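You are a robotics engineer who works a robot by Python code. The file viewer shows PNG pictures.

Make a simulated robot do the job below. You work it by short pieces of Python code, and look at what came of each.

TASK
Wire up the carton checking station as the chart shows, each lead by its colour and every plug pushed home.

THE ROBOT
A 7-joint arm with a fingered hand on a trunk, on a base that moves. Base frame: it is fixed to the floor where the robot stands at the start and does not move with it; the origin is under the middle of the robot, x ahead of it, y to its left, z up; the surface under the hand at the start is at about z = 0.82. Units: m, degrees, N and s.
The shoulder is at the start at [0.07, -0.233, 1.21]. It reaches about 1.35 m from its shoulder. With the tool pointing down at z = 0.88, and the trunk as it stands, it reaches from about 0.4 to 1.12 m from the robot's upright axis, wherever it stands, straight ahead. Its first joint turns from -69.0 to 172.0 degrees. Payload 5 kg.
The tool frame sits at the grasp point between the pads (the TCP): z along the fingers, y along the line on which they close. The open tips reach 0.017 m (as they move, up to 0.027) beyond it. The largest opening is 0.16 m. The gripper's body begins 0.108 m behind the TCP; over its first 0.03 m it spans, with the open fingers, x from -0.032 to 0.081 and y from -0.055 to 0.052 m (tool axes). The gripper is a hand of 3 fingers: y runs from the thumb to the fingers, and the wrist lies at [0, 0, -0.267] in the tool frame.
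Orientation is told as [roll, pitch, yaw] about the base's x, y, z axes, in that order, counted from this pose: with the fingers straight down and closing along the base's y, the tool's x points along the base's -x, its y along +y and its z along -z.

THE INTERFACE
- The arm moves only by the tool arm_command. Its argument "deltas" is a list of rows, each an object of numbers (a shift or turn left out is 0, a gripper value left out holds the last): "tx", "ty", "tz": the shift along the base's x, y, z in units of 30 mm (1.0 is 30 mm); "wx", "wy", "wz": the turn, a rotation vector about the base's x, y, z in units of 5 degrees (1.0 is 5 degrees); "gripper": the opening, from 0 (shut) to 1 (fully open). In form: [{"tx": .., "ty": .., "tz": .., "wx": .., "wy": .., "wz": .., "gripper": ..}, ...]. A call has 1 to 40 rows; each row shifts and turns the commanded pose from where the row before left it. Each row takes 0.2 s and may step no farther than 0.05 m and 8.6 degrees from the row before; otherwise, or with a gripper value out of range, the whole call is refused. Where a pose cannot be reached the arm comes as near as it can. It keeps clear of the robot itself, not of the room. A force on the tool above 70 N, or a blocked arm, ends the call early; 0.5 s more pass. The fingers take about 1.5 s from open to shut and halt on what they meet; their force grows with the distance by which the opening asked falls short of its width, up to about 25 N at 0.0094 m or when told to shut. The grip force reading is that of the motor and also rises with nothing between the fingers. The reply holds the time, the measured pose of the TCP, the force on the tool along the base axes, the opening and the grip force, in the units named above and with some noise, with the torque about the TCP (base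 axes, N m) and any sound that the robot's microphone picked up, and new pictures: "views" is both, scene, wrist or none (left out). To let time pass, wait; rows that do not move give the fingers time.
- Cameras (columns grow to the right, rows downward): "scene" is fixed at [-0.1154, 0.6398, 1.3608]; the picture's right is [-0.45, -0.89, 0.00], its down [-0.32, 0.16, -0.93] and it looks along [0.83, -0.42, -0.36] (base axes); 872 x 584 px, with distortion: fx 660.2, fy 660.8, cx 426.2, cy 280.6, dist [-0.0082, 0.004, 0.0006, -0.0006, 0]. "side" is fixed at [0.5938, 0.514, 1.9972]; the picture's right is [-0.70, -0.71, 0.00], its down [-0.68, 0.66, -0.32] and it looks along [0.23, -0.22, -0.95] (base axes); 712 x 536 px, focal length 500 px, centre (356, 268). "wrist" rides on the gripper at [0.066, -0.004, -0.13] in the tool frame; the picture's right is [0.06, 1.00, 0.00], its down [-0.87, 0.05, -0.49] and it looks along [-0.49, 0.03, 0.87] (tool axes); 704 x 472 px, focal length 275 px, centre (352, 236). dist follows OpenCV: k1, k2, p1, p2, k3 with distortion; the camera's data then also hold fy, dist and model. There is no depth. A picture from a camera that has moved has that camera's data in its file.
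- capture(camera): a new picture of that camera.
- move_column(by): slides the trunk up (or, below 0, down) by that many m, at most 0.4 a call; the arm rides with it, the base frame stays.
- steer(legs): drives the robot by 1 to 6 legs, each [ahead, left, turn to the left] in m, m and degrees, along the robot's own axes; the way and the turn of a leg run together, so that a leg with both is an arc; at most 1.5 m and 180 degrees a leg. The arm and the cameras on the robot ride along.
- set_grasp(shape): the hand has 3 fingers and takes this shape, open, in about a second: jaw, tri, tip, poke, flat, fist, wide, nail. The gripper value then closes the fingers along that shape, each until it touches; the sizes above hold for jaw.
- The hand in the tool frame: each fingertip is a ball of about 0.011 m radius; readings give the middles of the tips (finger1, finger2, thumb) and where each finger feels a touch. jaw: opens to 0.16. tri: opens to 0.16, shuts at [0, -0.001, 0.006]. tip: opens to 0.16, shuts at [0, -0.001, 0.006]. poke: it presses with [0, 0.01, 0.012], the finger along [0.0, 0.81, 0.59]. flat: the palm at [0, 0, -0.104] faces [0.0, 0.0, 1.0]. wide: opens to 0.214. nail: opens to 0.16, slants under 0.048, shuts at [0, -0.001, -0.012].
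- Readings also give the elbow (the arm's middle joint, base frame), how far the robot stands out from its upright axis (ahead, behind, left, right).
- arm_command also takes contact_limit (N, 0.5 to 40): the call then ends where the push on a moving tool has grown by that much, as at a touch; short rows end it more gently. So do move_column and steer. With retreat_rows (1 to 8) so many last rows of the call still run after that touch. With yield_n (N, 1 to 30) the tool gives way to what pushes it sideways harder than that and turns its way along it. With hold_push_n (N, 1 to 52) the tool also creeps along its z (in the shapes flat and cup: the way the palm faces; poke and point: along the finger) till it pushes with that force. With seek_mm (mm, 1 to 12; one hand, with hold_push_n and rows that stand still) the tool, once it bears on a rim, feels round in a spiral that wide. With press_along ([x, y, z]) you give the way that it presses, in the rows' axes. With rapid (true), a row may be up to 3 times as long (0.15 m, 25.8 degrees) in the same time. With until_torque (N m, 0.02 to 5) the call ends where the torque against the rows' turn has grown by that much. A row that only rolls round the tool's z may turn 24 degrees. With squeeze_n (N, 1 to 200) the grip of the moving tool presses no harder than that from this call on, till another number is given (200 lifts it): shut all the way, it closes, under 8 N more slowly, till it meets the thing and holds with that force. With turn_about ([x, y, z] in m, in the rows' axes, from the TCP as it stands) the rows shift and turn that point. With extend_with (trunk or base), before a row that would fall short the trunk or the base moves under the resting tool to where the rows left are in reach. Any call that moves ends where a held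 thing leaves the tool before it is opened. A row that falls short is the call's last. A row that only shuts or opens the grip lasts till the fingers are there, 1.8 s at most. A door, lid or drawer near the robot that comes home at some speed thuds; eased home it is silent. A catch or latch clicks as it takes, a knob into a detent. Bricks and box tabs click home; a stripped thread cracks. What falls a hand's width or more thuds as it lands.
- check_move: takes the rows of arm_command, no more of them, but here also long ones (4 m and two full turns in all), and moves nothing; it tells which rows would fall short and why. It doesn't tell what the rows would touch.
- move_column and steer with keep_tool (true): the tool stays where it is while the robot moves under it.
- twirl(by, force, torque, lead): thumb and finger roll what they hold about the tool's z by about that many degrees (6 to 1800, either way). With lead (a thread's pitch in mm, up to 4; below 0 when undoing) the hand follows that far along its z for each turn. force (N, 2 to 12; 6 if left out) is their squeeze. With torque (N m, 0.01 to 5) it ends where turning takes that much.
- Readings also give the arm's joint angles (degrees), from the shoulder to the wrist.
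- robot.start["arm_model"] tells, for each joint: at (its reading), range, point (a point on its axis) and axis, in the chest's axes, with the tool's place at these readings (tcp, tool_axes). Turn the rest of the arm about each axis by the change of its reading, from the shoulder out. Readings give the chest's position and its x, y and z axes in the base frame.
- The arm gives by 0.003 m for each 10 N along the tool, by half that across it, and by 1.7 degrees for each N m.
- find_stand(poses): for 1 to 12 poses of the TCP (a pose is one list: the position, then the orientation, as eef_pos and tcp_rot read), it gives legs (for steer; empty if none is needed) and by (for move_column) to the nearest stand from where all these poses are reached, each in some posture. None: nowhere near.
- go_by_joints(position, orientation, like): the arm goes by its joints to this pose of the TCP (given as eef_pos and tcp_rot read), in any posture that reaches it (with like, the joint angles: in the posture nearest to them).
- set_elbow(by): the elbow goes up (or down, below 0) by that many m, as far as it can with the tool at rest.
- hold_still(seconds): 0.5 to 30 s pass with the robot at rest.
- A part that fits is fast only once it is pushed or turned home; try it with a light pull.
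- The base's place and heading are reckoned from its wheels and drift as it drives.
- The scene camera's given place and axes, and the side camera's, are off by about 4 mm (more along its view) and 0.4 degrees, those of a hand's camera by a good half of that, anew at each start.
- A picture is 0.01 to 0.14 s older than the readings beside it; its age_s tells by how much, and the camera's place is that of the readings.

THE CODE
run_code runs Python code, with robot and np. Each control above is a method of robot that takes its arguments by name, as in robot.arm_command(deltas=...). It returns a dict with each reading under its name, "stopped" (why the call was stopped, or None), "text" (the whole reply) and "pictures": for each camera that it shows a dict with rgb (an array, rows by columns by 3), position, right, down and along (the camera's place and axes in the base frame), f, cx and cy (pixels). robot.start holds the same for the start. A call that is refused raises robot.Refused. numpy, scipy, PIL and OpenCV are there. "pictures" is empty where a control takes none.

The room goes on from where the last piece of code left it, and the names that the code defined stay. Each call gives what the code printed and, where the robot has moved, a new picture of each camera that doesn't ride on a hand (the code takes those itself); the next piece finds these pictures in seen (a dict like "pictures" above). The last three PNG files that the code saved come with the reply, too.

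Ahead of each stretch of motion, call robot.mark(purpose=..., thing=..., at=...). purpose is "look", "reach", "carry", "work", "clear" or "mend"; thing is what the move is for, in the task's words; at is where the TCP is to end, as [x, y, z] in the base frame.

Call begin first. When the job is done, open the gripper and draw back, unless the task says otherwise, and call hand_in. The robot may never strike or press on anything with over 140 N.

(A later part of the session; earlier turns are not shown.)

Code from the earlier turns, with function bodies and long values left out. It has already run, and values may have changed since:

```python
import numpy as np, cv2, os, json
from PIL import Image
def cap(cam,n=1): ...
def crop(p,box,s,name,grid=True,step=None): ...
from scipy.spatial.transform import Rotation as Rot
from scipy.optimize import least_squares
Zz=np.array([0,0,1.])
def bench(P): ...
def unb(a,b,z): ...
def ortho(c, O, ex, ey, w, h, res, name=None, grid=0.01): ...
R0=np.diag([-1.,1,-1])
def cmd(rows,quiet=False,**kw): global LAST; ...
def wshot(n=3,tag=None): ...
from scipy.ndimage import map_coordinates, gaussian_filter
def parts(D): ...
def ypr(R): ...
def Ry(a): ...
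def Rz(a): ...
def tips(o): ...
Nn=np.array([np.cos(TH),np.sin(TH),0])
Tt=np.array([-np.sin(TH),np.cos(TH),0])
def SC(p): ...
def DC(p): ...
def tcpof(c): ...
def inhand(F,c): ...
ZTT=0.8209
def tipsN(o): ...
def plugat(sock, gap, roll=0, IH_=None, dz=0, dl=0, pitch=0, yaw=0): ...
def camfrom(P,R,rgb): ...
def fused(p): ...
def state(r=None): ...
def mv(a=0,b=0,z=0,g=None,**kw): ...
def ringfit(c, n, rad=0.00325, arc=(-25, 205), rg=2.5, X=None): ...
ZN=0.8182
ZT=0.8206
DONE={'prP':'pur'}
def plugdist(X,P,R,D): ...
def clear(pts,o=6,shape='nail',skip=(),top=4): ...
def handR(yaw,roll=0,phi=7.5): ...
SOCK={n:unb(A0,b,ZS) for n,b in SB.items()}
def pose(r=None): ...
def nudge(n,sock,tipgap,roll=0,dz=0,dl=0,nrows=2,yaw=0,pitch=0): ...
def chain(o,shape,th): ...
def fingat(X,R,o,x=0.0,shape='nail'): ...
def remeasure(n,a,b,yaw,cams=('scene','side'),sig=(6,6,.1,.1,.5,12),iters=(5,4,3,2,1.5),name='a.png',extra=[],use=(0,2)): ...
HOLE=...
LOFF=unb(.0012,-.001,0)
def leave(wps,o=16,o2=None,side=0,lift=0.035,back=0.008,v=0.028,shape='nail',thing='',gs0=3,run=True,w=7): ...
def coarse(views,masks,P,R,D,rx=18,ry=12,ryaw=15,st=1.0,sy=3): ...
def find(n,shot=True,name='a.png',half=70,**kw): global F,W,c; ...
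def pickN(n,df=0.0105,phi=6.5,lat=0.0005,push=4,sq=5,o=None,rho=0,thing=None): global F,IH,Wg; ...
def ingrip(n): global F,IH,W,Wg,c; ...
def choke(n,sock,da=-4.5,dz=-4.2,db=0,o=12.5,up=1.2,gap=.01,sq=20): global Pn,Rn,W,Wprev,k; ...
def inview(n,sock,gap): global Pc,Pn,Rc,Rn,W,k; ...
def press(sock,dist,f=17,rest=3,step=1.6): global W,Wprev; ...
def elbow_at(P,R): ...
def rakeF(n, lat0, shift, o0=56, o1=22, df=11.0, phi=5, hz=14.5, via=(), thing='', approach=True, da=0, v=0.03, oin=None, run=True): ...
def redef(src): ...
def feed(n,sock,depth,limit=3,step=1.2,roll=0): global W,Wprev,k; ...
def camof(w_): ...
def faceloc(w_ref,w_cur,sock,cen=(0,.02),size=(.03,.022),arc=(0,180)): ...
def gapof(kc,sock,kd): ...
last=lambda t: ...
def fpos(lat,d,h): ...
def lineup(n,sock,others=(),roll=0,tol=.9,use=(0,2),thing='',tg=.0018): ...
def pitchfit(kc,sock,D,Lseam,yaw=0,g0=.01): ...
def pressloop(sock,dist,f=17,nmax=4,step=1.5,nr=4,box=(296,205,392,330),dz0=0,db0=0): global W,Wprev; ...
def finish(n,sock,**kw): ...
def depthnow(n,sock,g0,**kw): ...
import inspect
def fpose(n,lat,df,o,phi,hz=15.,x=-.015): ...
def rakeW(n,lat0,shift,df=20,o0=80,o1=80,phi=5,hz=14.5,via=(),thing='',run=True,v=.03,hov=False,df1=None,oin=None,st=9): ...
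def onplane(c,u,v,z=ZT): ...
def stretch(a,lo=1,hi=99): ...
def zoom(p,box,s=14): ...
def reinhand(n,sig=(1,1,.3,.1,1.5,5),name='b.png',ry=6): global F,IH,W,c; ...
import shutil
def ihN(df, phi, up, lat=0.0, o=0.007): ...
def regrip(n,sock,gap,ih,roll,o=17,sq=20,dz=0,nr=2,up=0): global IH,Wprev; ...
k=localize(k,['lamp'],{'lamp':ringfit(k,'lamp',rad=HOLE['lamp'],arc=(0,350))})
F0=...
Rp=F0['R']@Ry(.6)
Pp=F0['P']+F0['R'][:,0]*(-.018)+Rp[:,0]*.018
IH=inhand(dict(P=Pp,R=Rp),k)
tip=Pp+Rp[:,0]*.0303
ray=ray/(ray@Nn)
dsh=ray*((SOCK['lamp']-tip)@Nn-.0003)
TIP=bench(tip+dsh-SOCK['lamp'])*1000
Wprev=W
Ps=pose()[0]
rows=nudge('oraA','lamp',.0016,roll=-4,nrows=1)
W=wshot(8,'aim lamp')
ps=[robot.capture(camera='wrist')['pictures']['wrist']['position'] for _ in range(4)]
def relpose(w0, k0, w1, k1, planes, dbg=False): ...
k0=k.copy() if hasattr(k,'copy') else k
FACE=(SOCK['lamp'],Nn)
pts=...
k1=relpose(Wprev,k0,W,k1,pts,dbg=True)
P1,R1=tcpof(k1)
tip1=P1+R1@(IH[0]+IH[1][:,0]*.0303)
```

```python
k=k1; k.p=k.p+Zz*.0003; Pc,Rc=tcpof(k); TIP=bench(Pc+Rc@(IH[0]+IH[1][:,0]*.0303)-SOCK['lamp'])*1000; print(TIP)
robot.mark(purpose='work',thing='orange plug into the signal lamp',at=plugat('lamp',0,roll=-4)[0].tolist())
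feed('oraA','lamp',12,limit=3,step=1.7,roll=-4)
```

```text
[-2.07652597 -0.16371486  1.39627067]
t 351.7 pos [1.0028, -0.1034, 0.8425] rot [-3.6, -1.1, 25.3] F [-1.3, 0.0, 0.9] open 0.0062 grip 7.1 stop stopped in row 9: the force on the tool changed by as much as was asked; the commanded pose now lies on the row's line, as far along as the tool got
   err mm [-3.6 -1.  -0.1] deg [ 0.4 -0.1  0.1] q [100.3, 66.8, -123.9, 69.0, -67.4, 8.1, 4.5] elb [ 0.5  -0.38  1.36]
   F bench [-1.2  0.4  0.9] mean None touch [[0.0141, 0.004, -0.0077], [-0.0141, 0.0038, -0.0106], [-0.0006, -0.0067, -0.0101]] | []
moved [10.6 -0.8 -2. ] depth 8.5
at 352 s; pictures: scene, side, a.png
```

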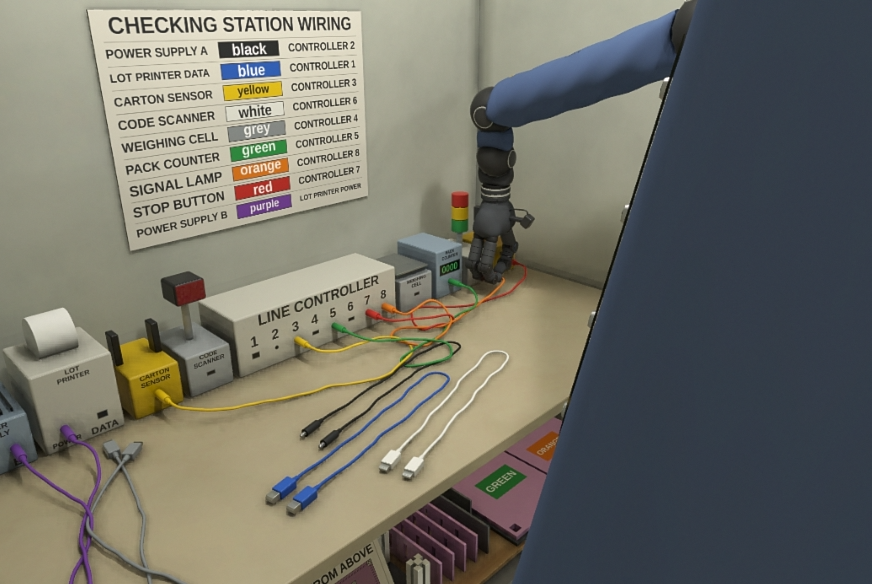

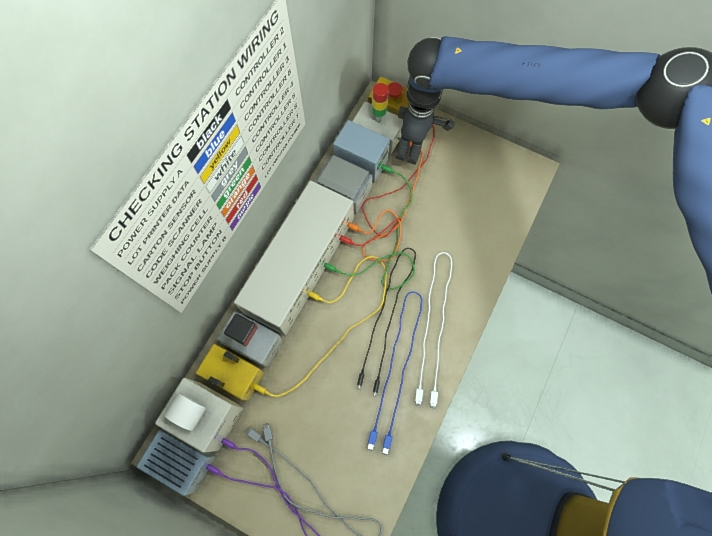

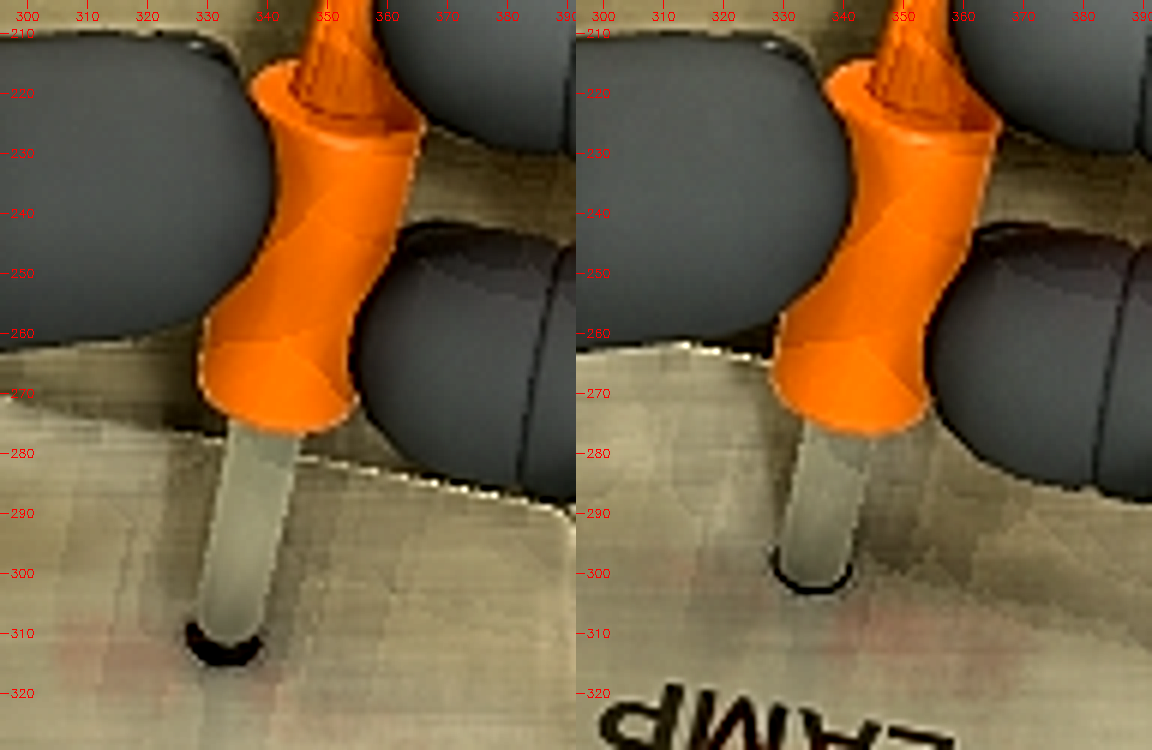

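```python
r=cmd([mv(.5,0,.3),mv(.5,0,.3)],squeeze_n=20); state()
sn=pressloop('lamp',22,f=15,nmax=1,step=2.5,nr=4,dz0=0.8)
inview('oraA','lamp',.012)
ih=ihN(.0128,6.5,.003); print(clear([plugat('lamp',0,roll=-4,IH_=ih)],o=6))
```

```text
t 352.4 pos [1.0035, -0.1031, 0.8437] rot [-3.8, -1.0, 25.3] F [-2.3, 0.6, 1.1] open 0.0042 grip 20.1 stop None
   err mm [-3.8 -0.9  0.5] deg [ 0.2 -0.   0.1] q [100.3, 66.7, -123.9, 68.8, -67.5, 8.1, 4.4] elb [ 0.5  -0.37  1.35]
   F bench [-2.   1.3  1.1] mean None touch [[0.0157, 0.0036, -0.0078], [-0.0139, 0.0039, -0.0097], [-0.0018, -0.0064, -0.009]] | []
0 moved [ 9.5 -0.7  1.3] F [-12.8   1.3   1.8] 0.0037 19.9 None 
   F bench [-12.8   1.3   1.8] mean None touch [[0.0146, 0.0041, -0.0079], [-0.0142, 0.0041, -0.0086], [-0.0016, -0.0064, -0.0084]] | []
gap 13.4(0.9) mm yaw 0.8(0.3) pitch(nose down+) 0.2(2.9) off -0.08 0.03 [41]
[[-38.5, 10.2, 5.2], [-10.2, 13.7, 4.9], [-21.5, -14.5, 7.3]]
   load F [-12.8   1.3   1.8] M about socket [-0.015  0.048 -0.113]
touch rel socket [[-51.0, 1.3, 1.0], [-22.4, 5.1, 2.2], [-33.6, -6.9, 2.5]]
{'lamp': (2.2, 'f2.0.00'), 'count': (3.5, 'f2.2.67'), 'stop': (5.9, 'th.1.83'), 'table': (20.9, 'f2.0.00')}
at 354 s; pictures: scene, side, a.png
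```

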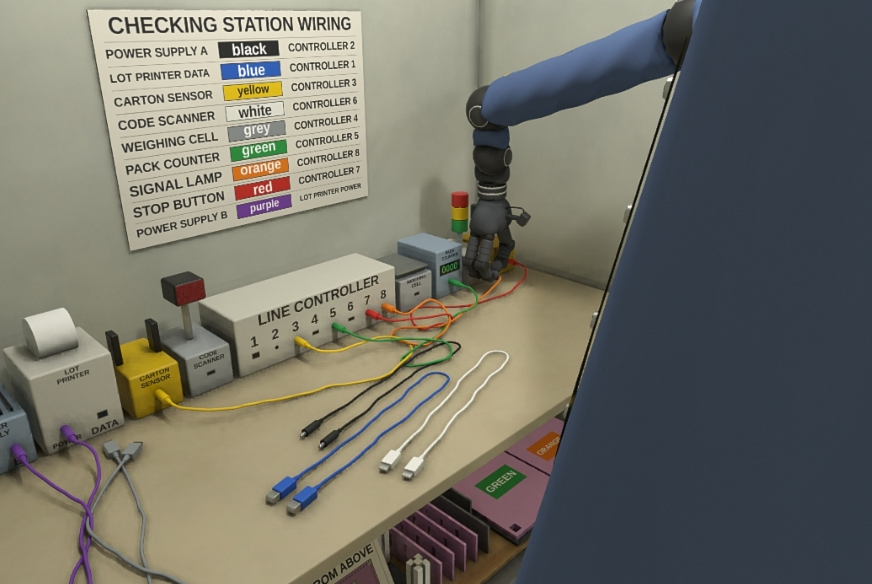

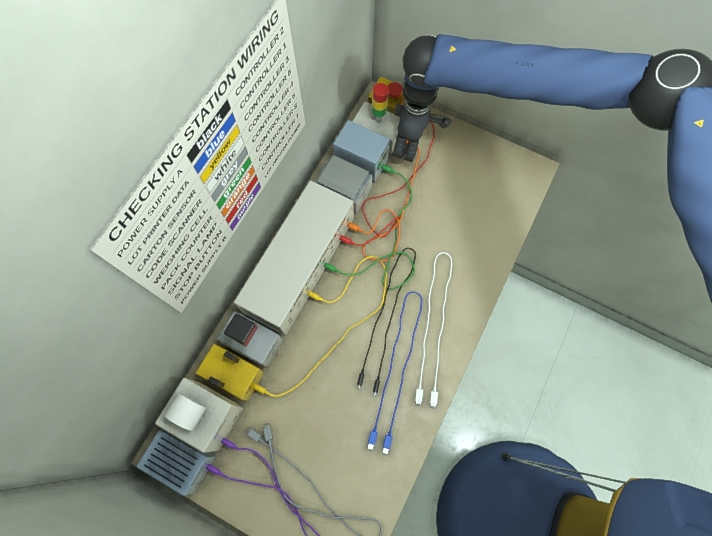

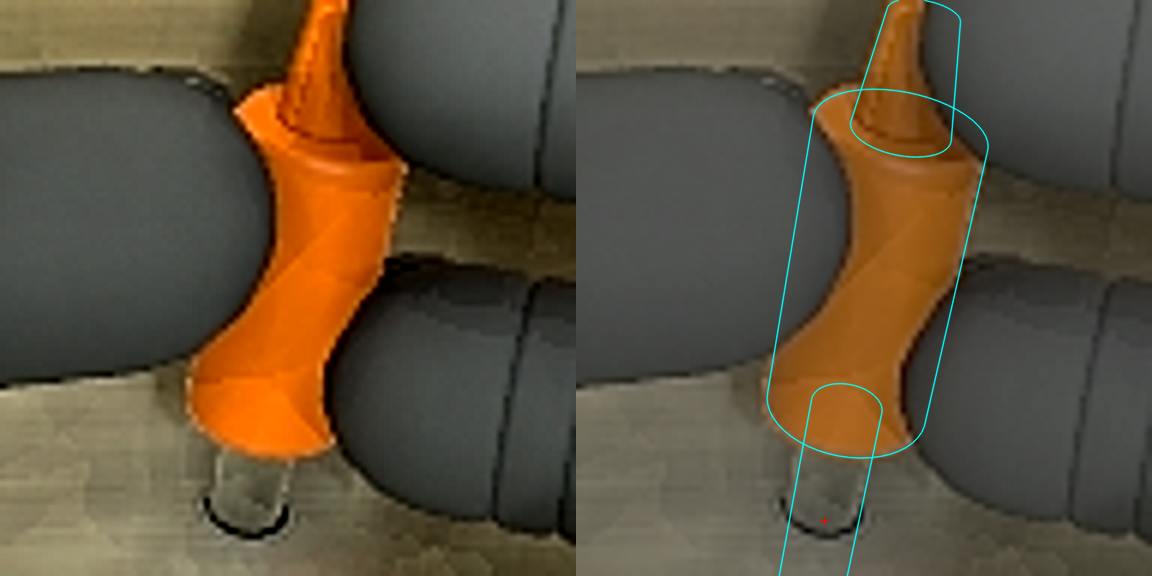

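```python
regrip('oraA','lamp',.0134,ihN(.0135,7,.003),-4,o=15,nr=1)
shutil.copy('a.png','b.png')
sn=pressloop('lamp',14,f=17,nmax=3,step=2.2,nr=5,dz0=0.6)
print(sn); finish('oraA','lamp',arc=(10,170))
```

```text
shift [-4.2 -0.5 -3.6] [-0.7  1.3 -0.4]
t 355.9 pos [1.0092, -0.1023, 0.8418] rot [-4.3, 0.4, 24.8] F [-1.7, 0.3, 1.0] open 0.0071 grip 19.8 stop None
   err mm [-1.   1.8  0.2] deg [-0.3 -0.2  0. ] q [99.4, 64.9, -123.8, 66.5, -68.6, 8.9, 4.5] elb [ 0.52 -0.36  1.35]
   F bench [-1.5  0.8  1. ] mean [-1.08, 0.5, 0.71] touch [[0.0113, 0.0039, -0.0091], [-0.0143, 0.0048, -0.0114], [-0.0011, -0.0066, -0.011]] | []
[[0.0159, 0.0111, -0.0112], [-0.015, 0.0131, -0.0123], [-0.0007, -0.0162, -0.0138]]
gap 13.4(0.8) mm yaw -0.2(0.3) pitch(nose down+) -0.6(2.6) off -0.02 0.05 [65]
[[-43.6, 8.7, 1.1], [-13.2, 14.6, 1.5], [-23.7, -16.0, 5.4]]
   load F [-0.9  0.8  0.7] M about socket [ 0.026  0.049 -0.124]
touch rel socket [[-51.6, 2.2, -1.1], [-26.3, 6.3, 1.0], [-38.0, -6.6, 1.5]]
0 moved [10.5 -0.1  0.6] F [-11.8  -0.7   3.3] 0.0055 20.1 None 
1 moved [12.  -0.1  1.4] F [-17.2   1.2   2.6] 0.0054 20.0 None SNAP
   F bench [-17.2   1.2   2.6] mean [-16.84, -3.15, 1.25] touch [[0.012, 0.0044, -0.0094], [-0.0135, 0.0056, -0.0113], [-0.0012, -0.0068, -0.0105]] | ['heard: snap']
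True
match 0.91 gap 0.2
at 358 s; pictures: scene, side, b.png, a.png
```

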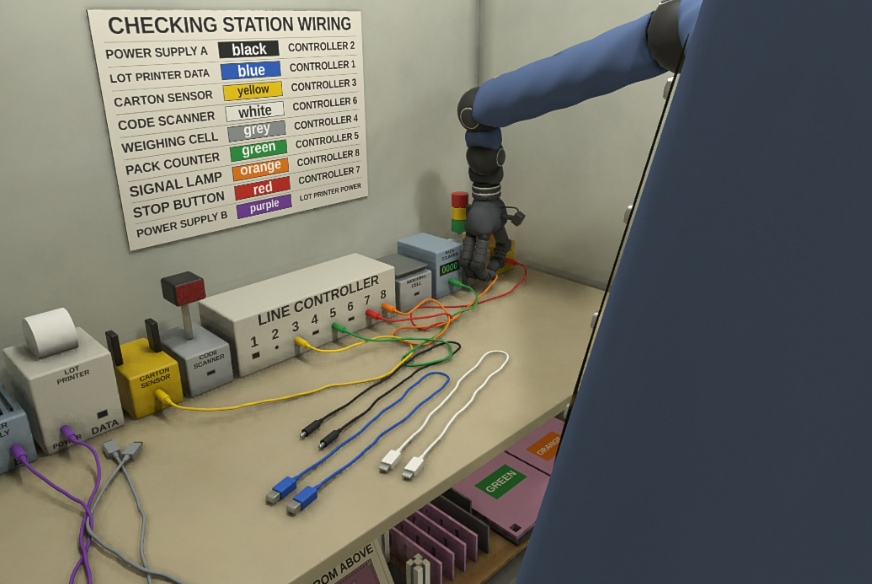

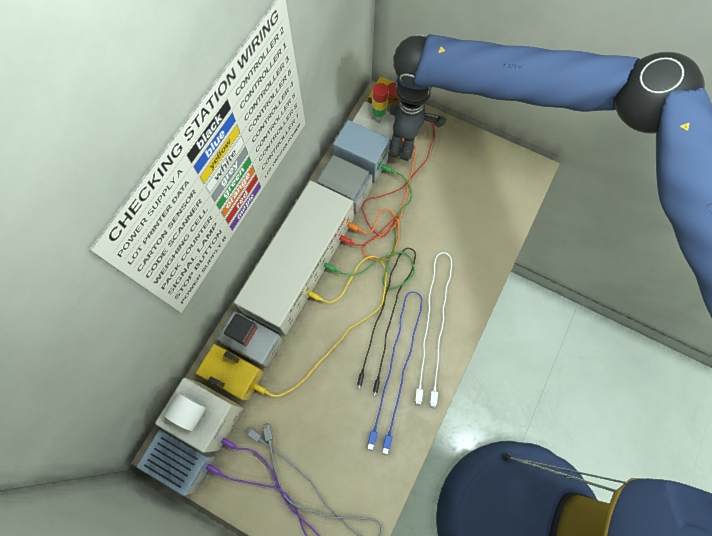

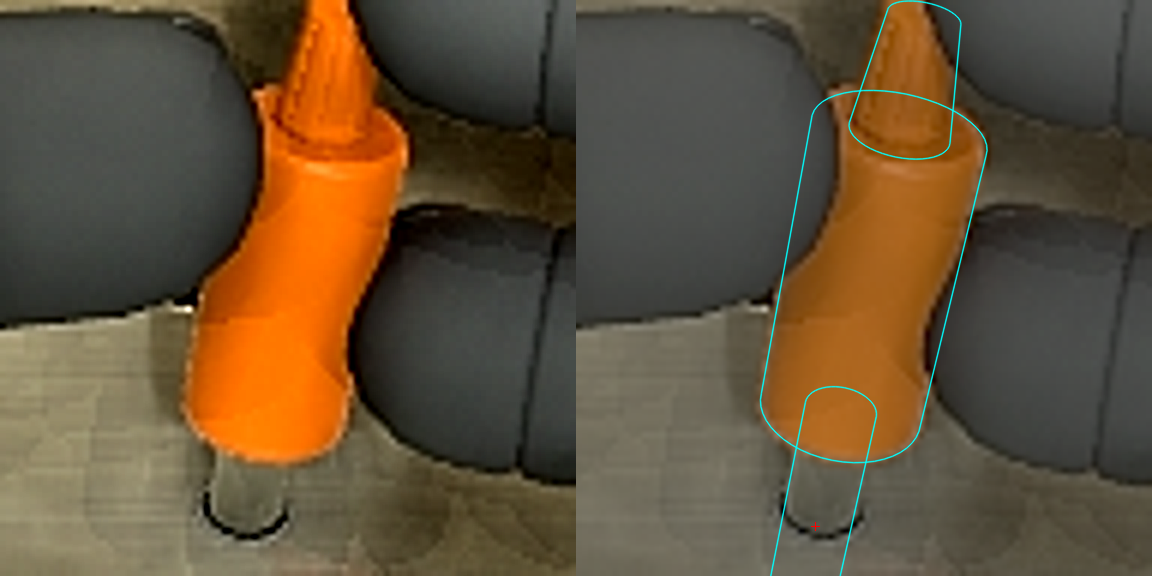

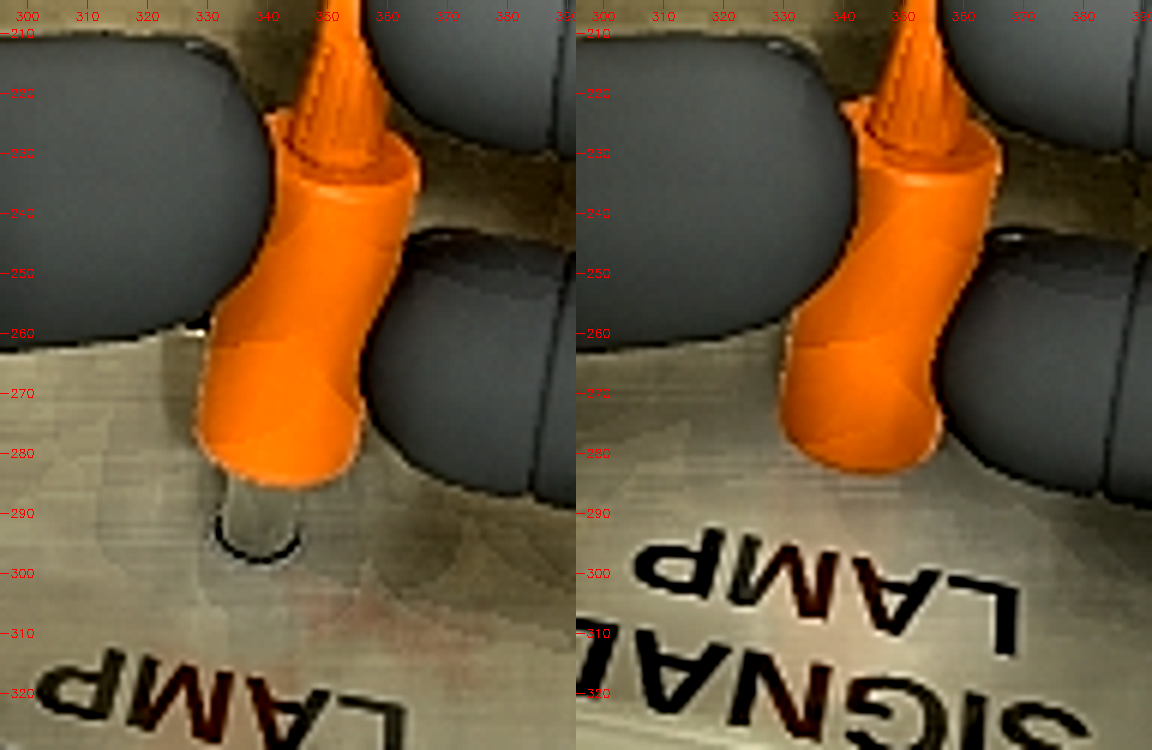

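```python
DONE['lamp']='ora'
s1=cap('scene',8); s2=cap('side',8)
Image.fromarray(crop(s2,(190,400,400,536),7,None)).save('s2.png')
Image.fromarray(crop(s1,(0,410,240,584),6,None)).save('s1.png')
Image.fromarray(crop(s1,(380,325,480,385),14,None)).save('a.png')
for o in (8,16,24): print(o,[np.round(x,1).tolist() for x in chain(o,'jaw',0)],[np.round(x,1).tolist() for x in chain(o,'jaw',1)])
```

```text
8 [[15.0, 6.0, 10.5], [35.1, -11.9, 11.0], [50.3, -50.9, 12.5], [36.7, -107.5, 14.0]] [[-16.0, 5.0, 11.5], [-28.9, -16.3, 12.3], [-52.0, -51.8, 14.0], [-37.3, -106.8, 16.0]]
16 [[19.0, 6.0, 10.5], [38.2, -12.8, 11.0], [53.6, -51.8, 12.5], [36.7, -107.5, 14.0]] [[-20.0, 5.0, 11.5], [-31.5, -17.1, 12.3], [-54.6, -52.6, 14.0], [-37.3, -106.8, 16.0]]
24 [[23.0, 6.0, 10.5], [41.3, -13.7, 11.0], [56.5, -52.8, 12.5], [36.7, -107.5, 14.0]] [[-24.0, 5.0, 11.5], [-34.0, -17.8, 12.3], [-57.0, -53.4, 14.0], [-37.3, -106.8, 16.0]]
at 358 s; pictures: s2.png, s1.png, a.png
```

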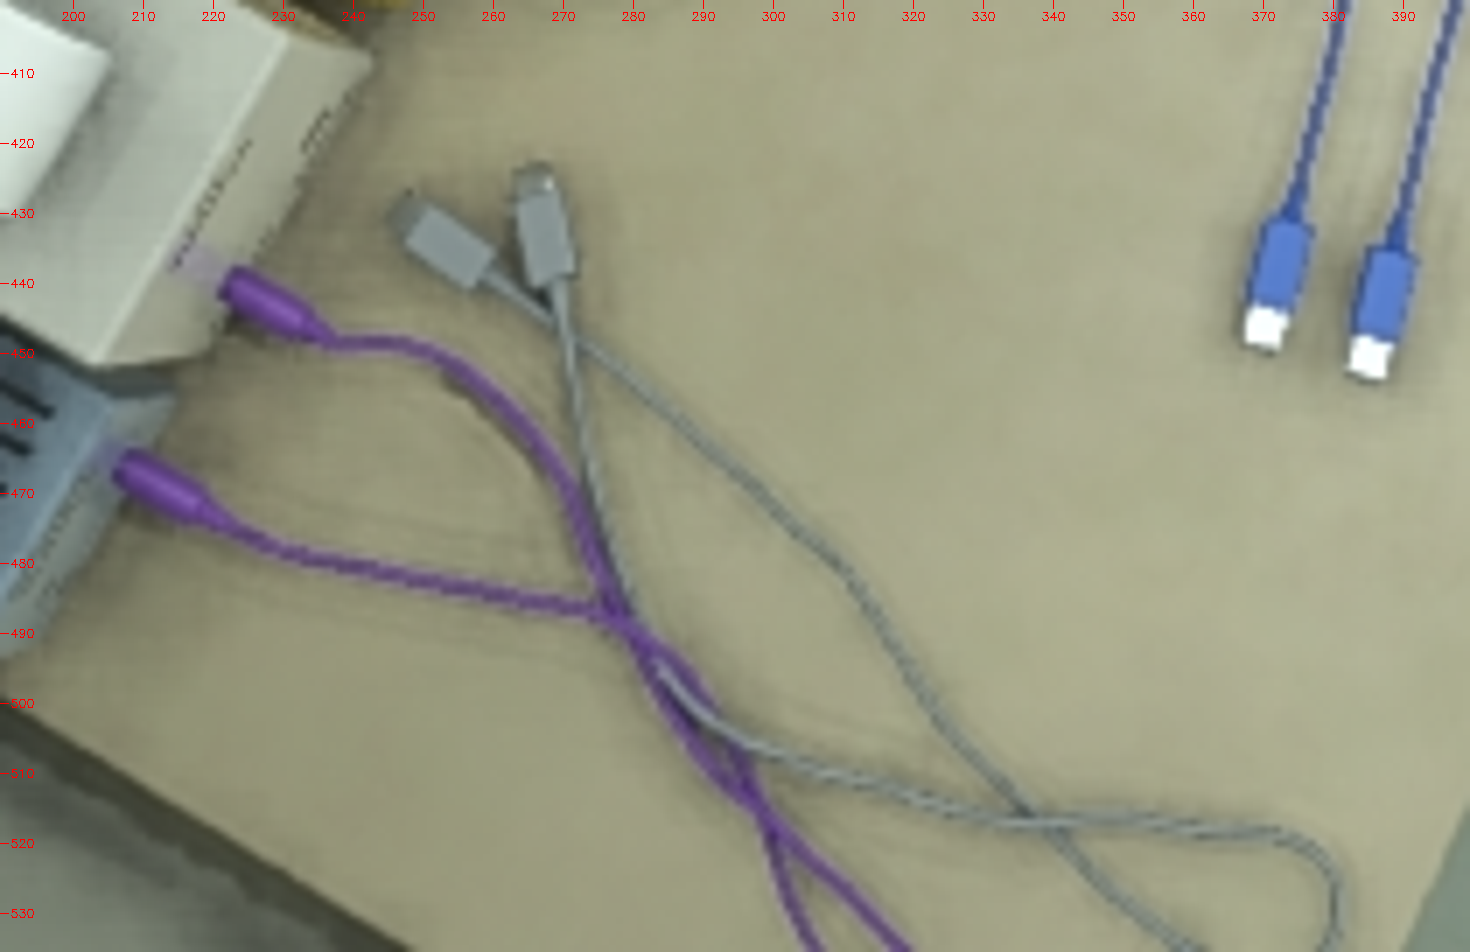

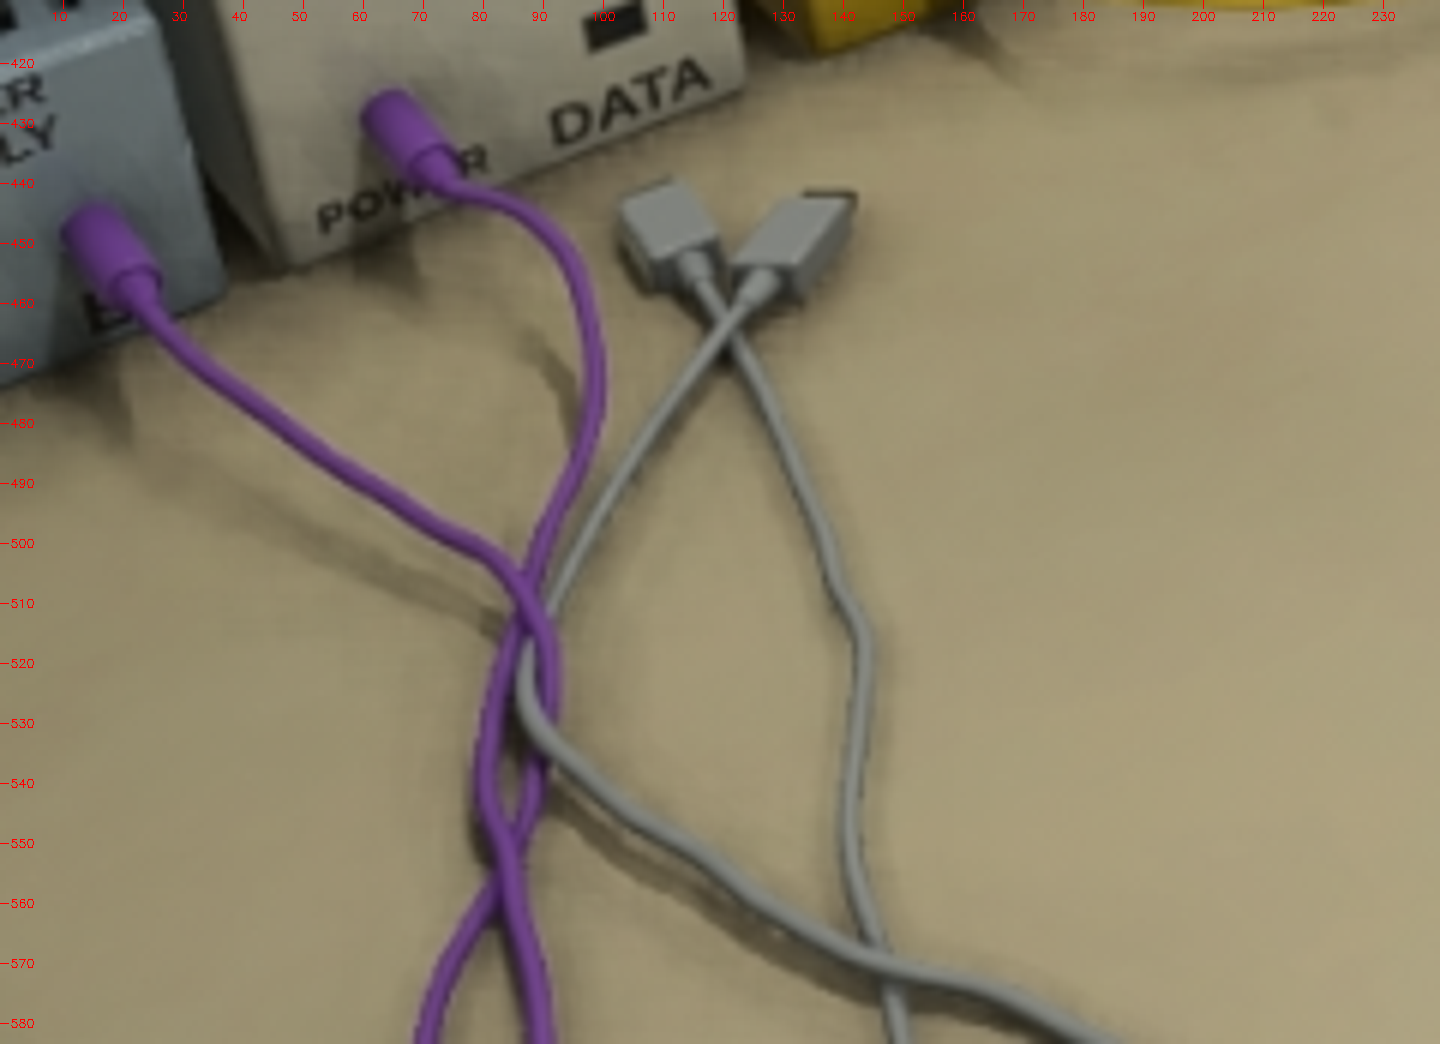

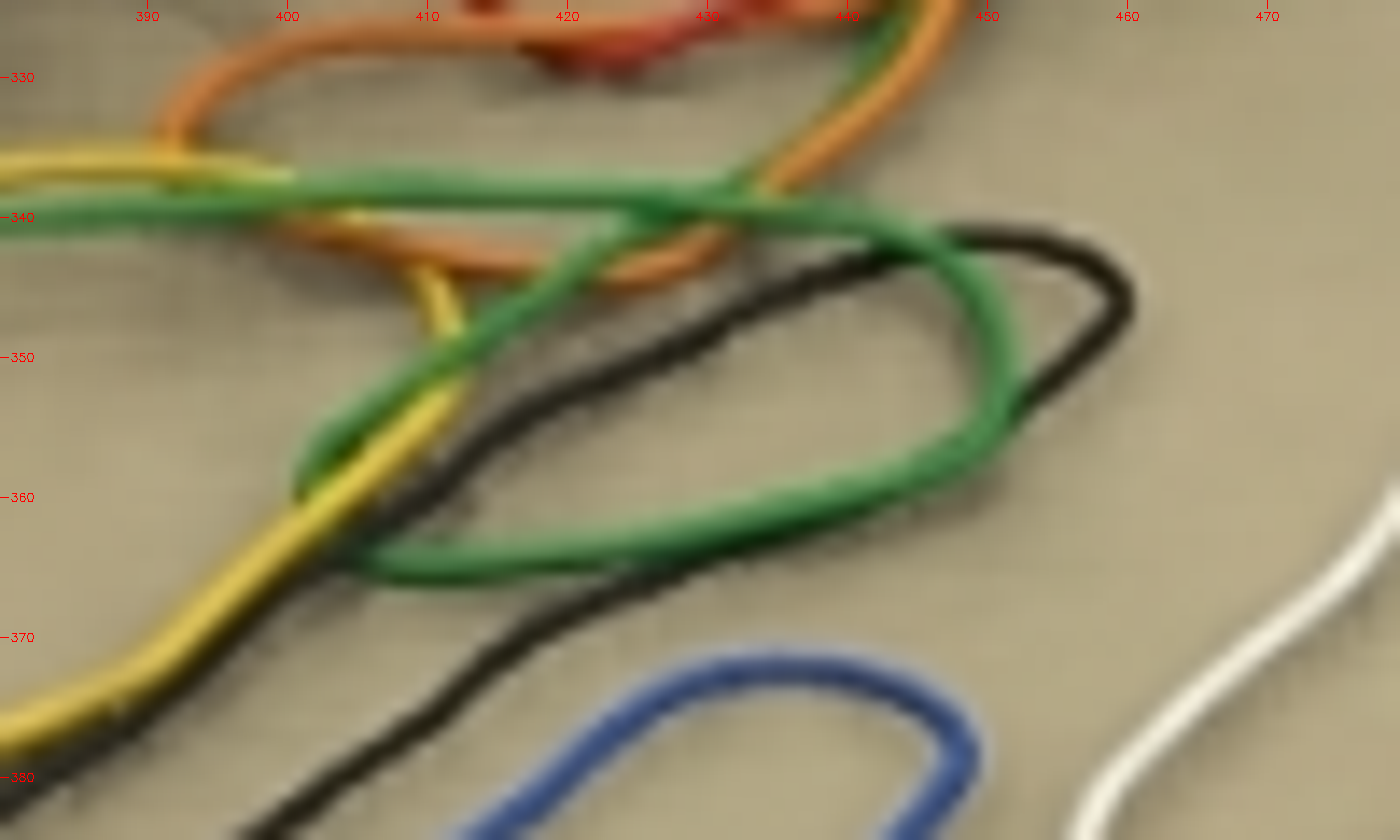

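```python
print(robot.start['pictures'].keys())
p0=robot.start['pictures']['side']
O=unb(.77,.1,ZT+.002)
Image.fromarray(ortho(DC(p0),O,-Tt,-Nn,1.2,.5,.0008,None,grid=.05)).save('a.png')
Image.fromarray(ortho(DC(s2),O,-Tt,-Nn,1.2,.5,.0008,None,grid=.05)).save('b.png')
Image.fromarray(ortho(SC(robot.start['pictures']['scene']),O,-Tt,-Nn,1.2,.5,.0008,None,grid=.05)).save('s1.png')
```

```text
dict_keys(['scene', 'wrist', 'side'])
at 358 s; pictures: a.png, b.png, s1.png
```

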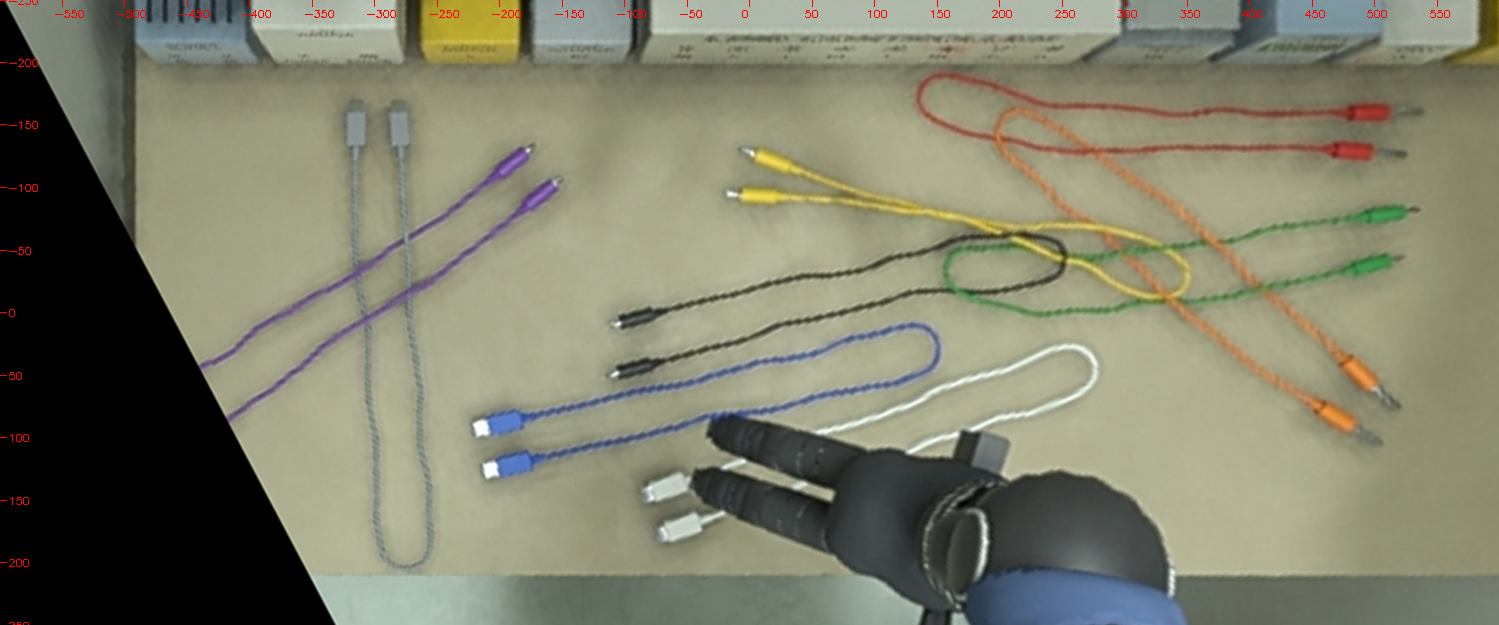

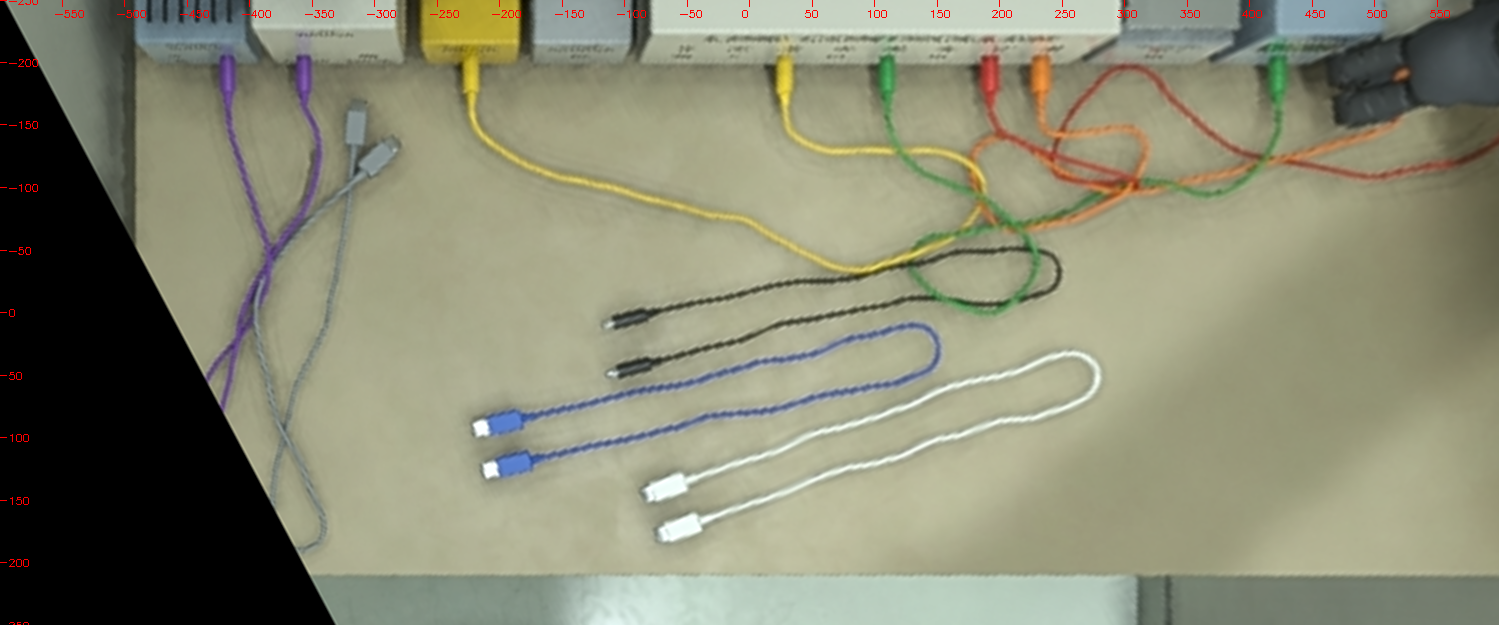

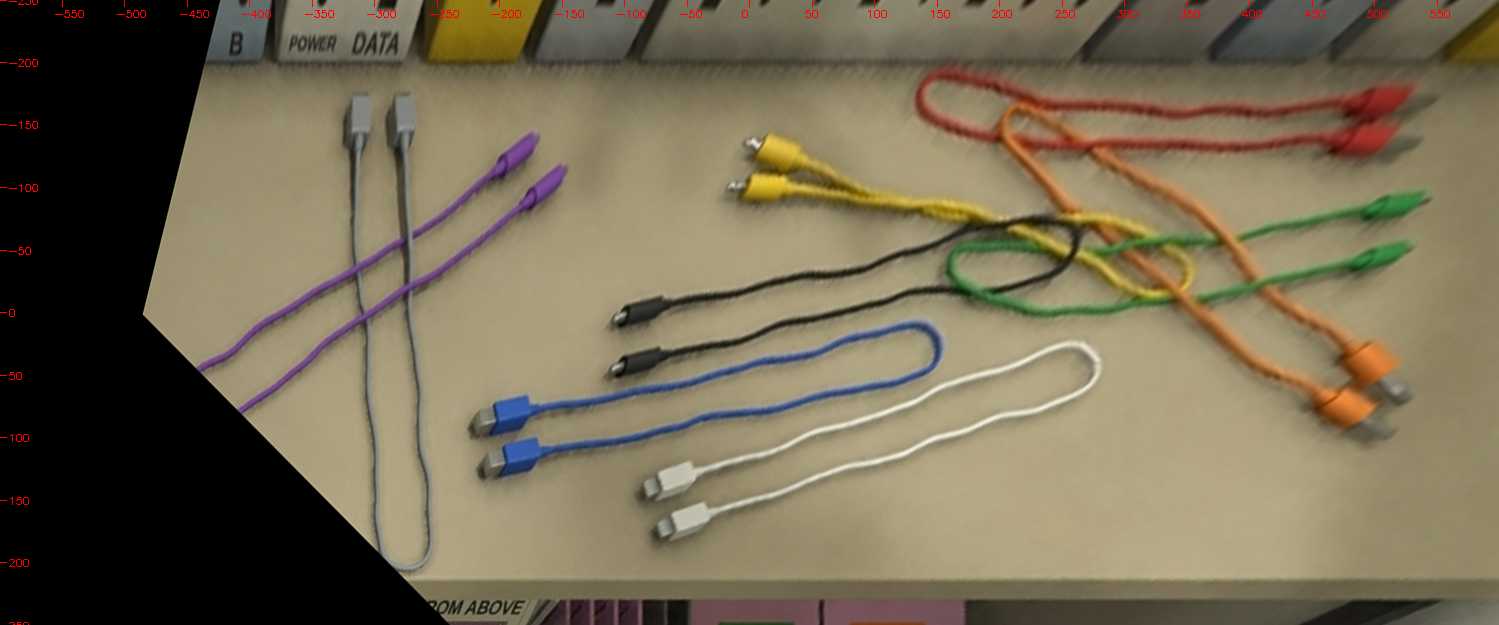

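```python
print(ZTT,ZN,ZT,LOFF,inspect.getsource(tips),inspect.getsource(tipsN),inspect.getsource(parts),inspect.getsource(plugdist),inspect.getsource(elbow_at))
remeasure('greB',.93,.414,0,sig=(3,3,.1,.1,.5,6),iters=(2,1.5,1.5),name='a.png')
remeasure('greA',.905,.385,-50,sig=(4,4,.1,.1,.5,8),iters=(3,2,1.5,1.5),name='b.png')
def ihJ(df,phi,up,lat=0.,o=.016):
    Rt=Rz(phi)@R0; T=tips(o)@Rt.T; mid=(T[1]+T[2])/2
    Pt=np.array([-df-T[1][0],lat-.0005-mid[1],up-T[1][2]]); return (-Rt.T@Pt,Rt.T)
D0=dict(DONE); DONE.update(c2='bla')
for s,o in(('c4',16),('c6',16),('c1',17),('prD',17),('scan',16),('weigh',16)):
    ih=ihJ(.012,7,.005); p_=plugat(s,0,IH_=ih); print(s,clear([p_],o=o,shape='jaw',top=3),'open',clear([p_],o=o+7,shape='jaw',top=2),elbow_at(*p_)[:3])
DONE.clear(); DONE.update(D0)
for roll in(0,5,10):
    p_=plugat('psA',0,roll=roll,IH_=ihJ(.012,6,.002,o=.01)); print('psA',roll,clear([p_],o=10,shape='jaw',top=3),elbow_at(*p_))
```

```text
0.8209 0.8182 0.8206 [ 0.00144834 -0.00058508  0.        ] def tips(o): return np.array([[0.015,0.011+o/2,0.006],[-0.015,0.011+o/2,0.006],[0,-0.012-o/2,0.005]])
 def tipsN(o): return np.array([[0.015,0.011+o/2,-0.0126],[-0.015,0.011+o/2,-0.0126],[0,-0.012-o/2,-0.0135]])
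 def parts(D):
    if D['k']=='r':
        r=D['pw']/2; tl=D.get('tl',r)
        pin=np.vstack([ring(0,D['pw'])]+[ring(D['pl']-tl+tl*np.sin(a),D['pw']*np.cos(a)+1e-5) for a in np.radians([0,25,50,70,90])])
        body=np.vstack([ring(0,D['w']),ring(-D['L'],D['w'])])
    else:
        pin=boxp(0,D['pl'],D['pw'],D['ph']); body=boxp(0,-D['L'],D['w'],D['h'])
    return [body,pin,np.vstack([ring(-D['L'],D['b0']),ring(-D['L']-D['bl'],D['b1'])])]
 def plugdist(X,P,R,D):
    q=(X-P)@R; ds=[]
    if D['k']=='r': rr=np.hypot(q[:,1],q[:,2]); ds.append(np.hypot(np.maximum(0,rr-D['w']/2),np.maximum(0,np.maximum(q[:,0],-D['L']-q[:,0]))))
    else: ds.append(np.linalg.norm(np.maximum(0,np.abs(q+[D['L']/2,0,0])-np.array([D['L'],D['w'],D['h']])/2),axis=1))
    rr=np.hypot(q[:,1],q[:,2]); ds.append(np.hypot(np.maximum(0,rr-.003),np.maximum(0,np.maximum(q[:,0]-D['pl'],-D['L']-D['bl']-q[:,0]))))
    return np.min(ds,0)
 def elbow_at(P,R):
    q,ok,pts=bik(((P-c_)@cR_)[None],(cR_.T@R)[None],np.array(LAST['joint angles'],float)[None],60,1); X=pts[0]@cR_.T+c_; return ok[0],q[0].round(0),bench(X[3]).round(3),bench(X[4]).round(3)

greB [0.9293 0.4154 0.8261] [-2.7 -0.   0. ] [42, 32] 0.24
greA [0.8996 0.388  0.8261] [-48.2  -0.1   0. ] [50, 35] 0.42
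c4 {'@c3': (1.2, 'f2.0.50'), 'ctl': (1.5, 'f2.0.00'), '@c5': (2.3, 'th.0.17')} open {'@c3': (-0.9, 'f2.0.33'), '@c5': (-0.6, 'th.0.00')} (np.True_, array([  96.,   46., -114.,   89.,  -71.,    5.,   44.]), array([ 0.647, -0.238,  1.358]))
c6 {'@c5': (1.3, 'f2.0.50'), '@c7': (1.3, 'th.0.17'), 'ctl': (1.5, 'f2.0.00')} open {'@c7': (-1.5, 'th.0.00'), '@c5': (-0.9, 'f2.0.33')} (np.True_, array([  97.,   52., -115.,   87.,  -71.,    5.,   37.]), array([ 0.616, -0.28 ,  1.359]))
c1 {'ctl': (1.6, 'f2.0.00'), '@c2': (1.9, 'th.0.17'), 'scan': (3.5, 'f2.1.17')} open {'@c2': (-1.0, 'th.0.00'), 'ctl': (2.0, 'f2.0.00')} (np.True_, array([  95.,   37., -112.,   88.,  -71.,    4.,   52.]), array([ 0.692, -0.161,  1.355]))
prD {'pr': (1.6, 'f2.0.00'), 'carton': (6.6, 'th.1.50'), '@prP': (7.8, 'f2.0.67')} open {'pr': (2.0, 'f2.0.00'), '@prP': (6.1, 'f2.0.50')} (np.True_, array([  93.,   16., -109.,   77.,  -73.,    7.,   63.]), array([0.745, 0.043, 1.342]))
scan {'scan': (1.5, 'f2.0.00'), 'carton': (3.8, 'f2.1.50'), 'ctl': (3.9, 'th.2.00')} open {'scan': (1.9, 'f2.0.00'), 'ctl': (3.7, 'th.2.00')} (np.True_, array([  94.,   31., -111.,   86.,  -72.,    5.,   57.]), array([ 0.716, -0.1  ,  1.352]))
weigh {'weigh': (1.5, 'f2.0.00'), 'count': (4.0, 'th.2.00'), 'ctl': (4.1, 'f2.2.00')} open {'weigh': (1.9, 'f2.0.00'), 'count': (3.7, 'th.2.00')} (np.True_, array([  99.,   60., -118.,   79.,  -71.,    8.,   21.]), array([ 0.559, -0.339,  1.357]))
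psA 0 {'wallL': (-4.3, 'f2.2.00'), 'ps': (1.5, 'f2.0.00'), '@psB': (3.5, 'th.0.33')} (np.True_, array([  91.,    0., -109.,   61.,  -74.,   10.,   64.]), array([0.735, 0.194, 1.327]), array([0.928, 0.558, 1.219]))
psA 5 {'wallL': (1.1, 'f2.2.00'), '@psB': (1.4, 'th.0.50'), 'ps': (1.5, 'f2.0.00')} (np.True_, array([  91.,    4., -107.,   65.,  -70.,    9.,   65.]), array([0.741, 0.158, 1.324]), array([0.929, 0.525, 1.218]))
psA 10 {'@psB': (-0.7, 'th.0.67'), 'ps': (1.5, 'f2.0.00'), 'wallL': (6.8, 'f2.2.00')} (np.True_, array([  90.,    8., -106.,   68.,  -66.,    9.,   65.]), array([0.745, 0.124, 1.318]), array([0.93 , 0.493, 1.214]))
at 358 s; pictures: a.png, b.png
```

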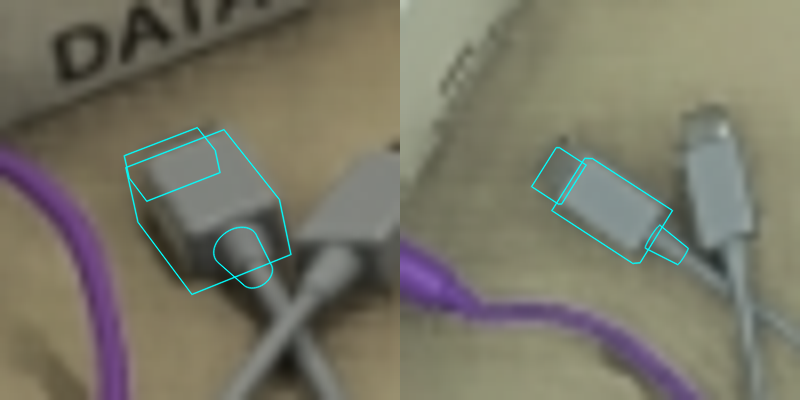

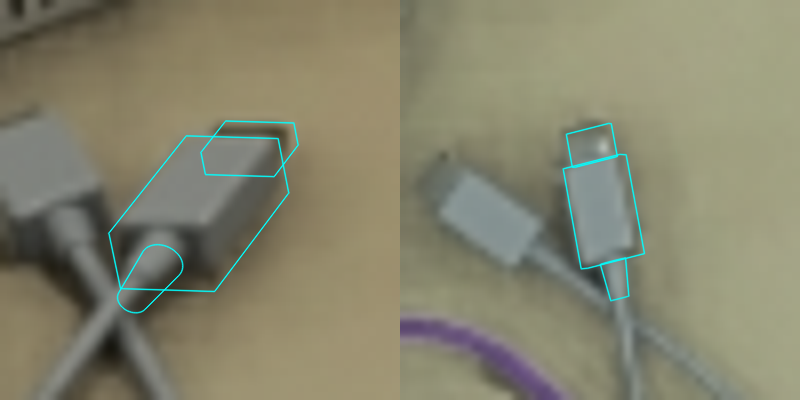

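```python
Rh=handR(-60,0,0); Ph=fingat(unb(.9154,.397,.875),Rh,160,.015); print(bench(Ph),elbow_at(Ph,Rh))
wps=[(unb(.87,-.32,.91),handR(0,0,0)),(unb(.84,.15,.915),handR(-35,0,0)),(Ph,Rh)]
leave(wps,o=17,o2=160,thing="the grey lead's upper plug",v=.042,gs0=8)
r=robot.set_grasp(shape='jaw'); LAST=r; print(r['text'][:400])
W=wshot(4,'grey'); c=fused(W)
Image.fromarray(W['rgb']).resize((1408,944),Image.BICUBIC).save('w.png')
```

```text
[0.84409169 0.33850962 0.881     ] (np.True_, array([  92.,   27., -104.,   97.,  -77.,   -0.,  139.]), array([ 0.729, -0.061,  1.335]), array([0.844, 0.338, 1.242]))
22 rows {'@carton': (22.0, 'f2.0.00', 19), 'pr': (28.6, 'f2.0.00', 21), 'carton': (29.5, 'f2.0.00', 20), 'greA': (34.2, 'f1.0.00', 21), 'greB': (34.3, 'f1.0.00', 21)}
   F bench [ 0.5  0.5 -0.7] mean None touch None | []
t 364.5 pos [0.7019, 0.5782, 0.88] rot [-0.1, 0.3, -41.9] F [0.0, 0.2, -0.1] open 0.16 grip 0.0 stop None
   err mm [ 4.   0.6 -1. ] deg [0.1 0.3 0.3] q [97.3, 26.3, -111.2, 99.6, -71.1, 3.4, 140.7] elb [ 0.73 -0.05  1.38]
t: 365.4
eef_pos: [0.702, 0.5781, 0.88]
tcp_rot: [0.1, 0.3, -41.8]
wrist_force: [0.5, -0.2, 0.7]
ft_torque: [-0.01, 0.01, 0.0]
opening: 0.16
finger_force: 0.0
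shape: jaw
fingertips: [[0.0161, 0.0919, 0.0065], [-0.0151, 0.0896, 0.0071], [-0.0006, -0.0924, 0.0047]]
joint angles: [97.3, 26.4, -111.2, 99.6, -71.0, 3.3, 140.7]
elbow: [0.7083, 0.1729, 1.3778]
trunk travel left (down, up): [-0.72, 0.22]
at 365 s; pictures: scene, side, w.png
```

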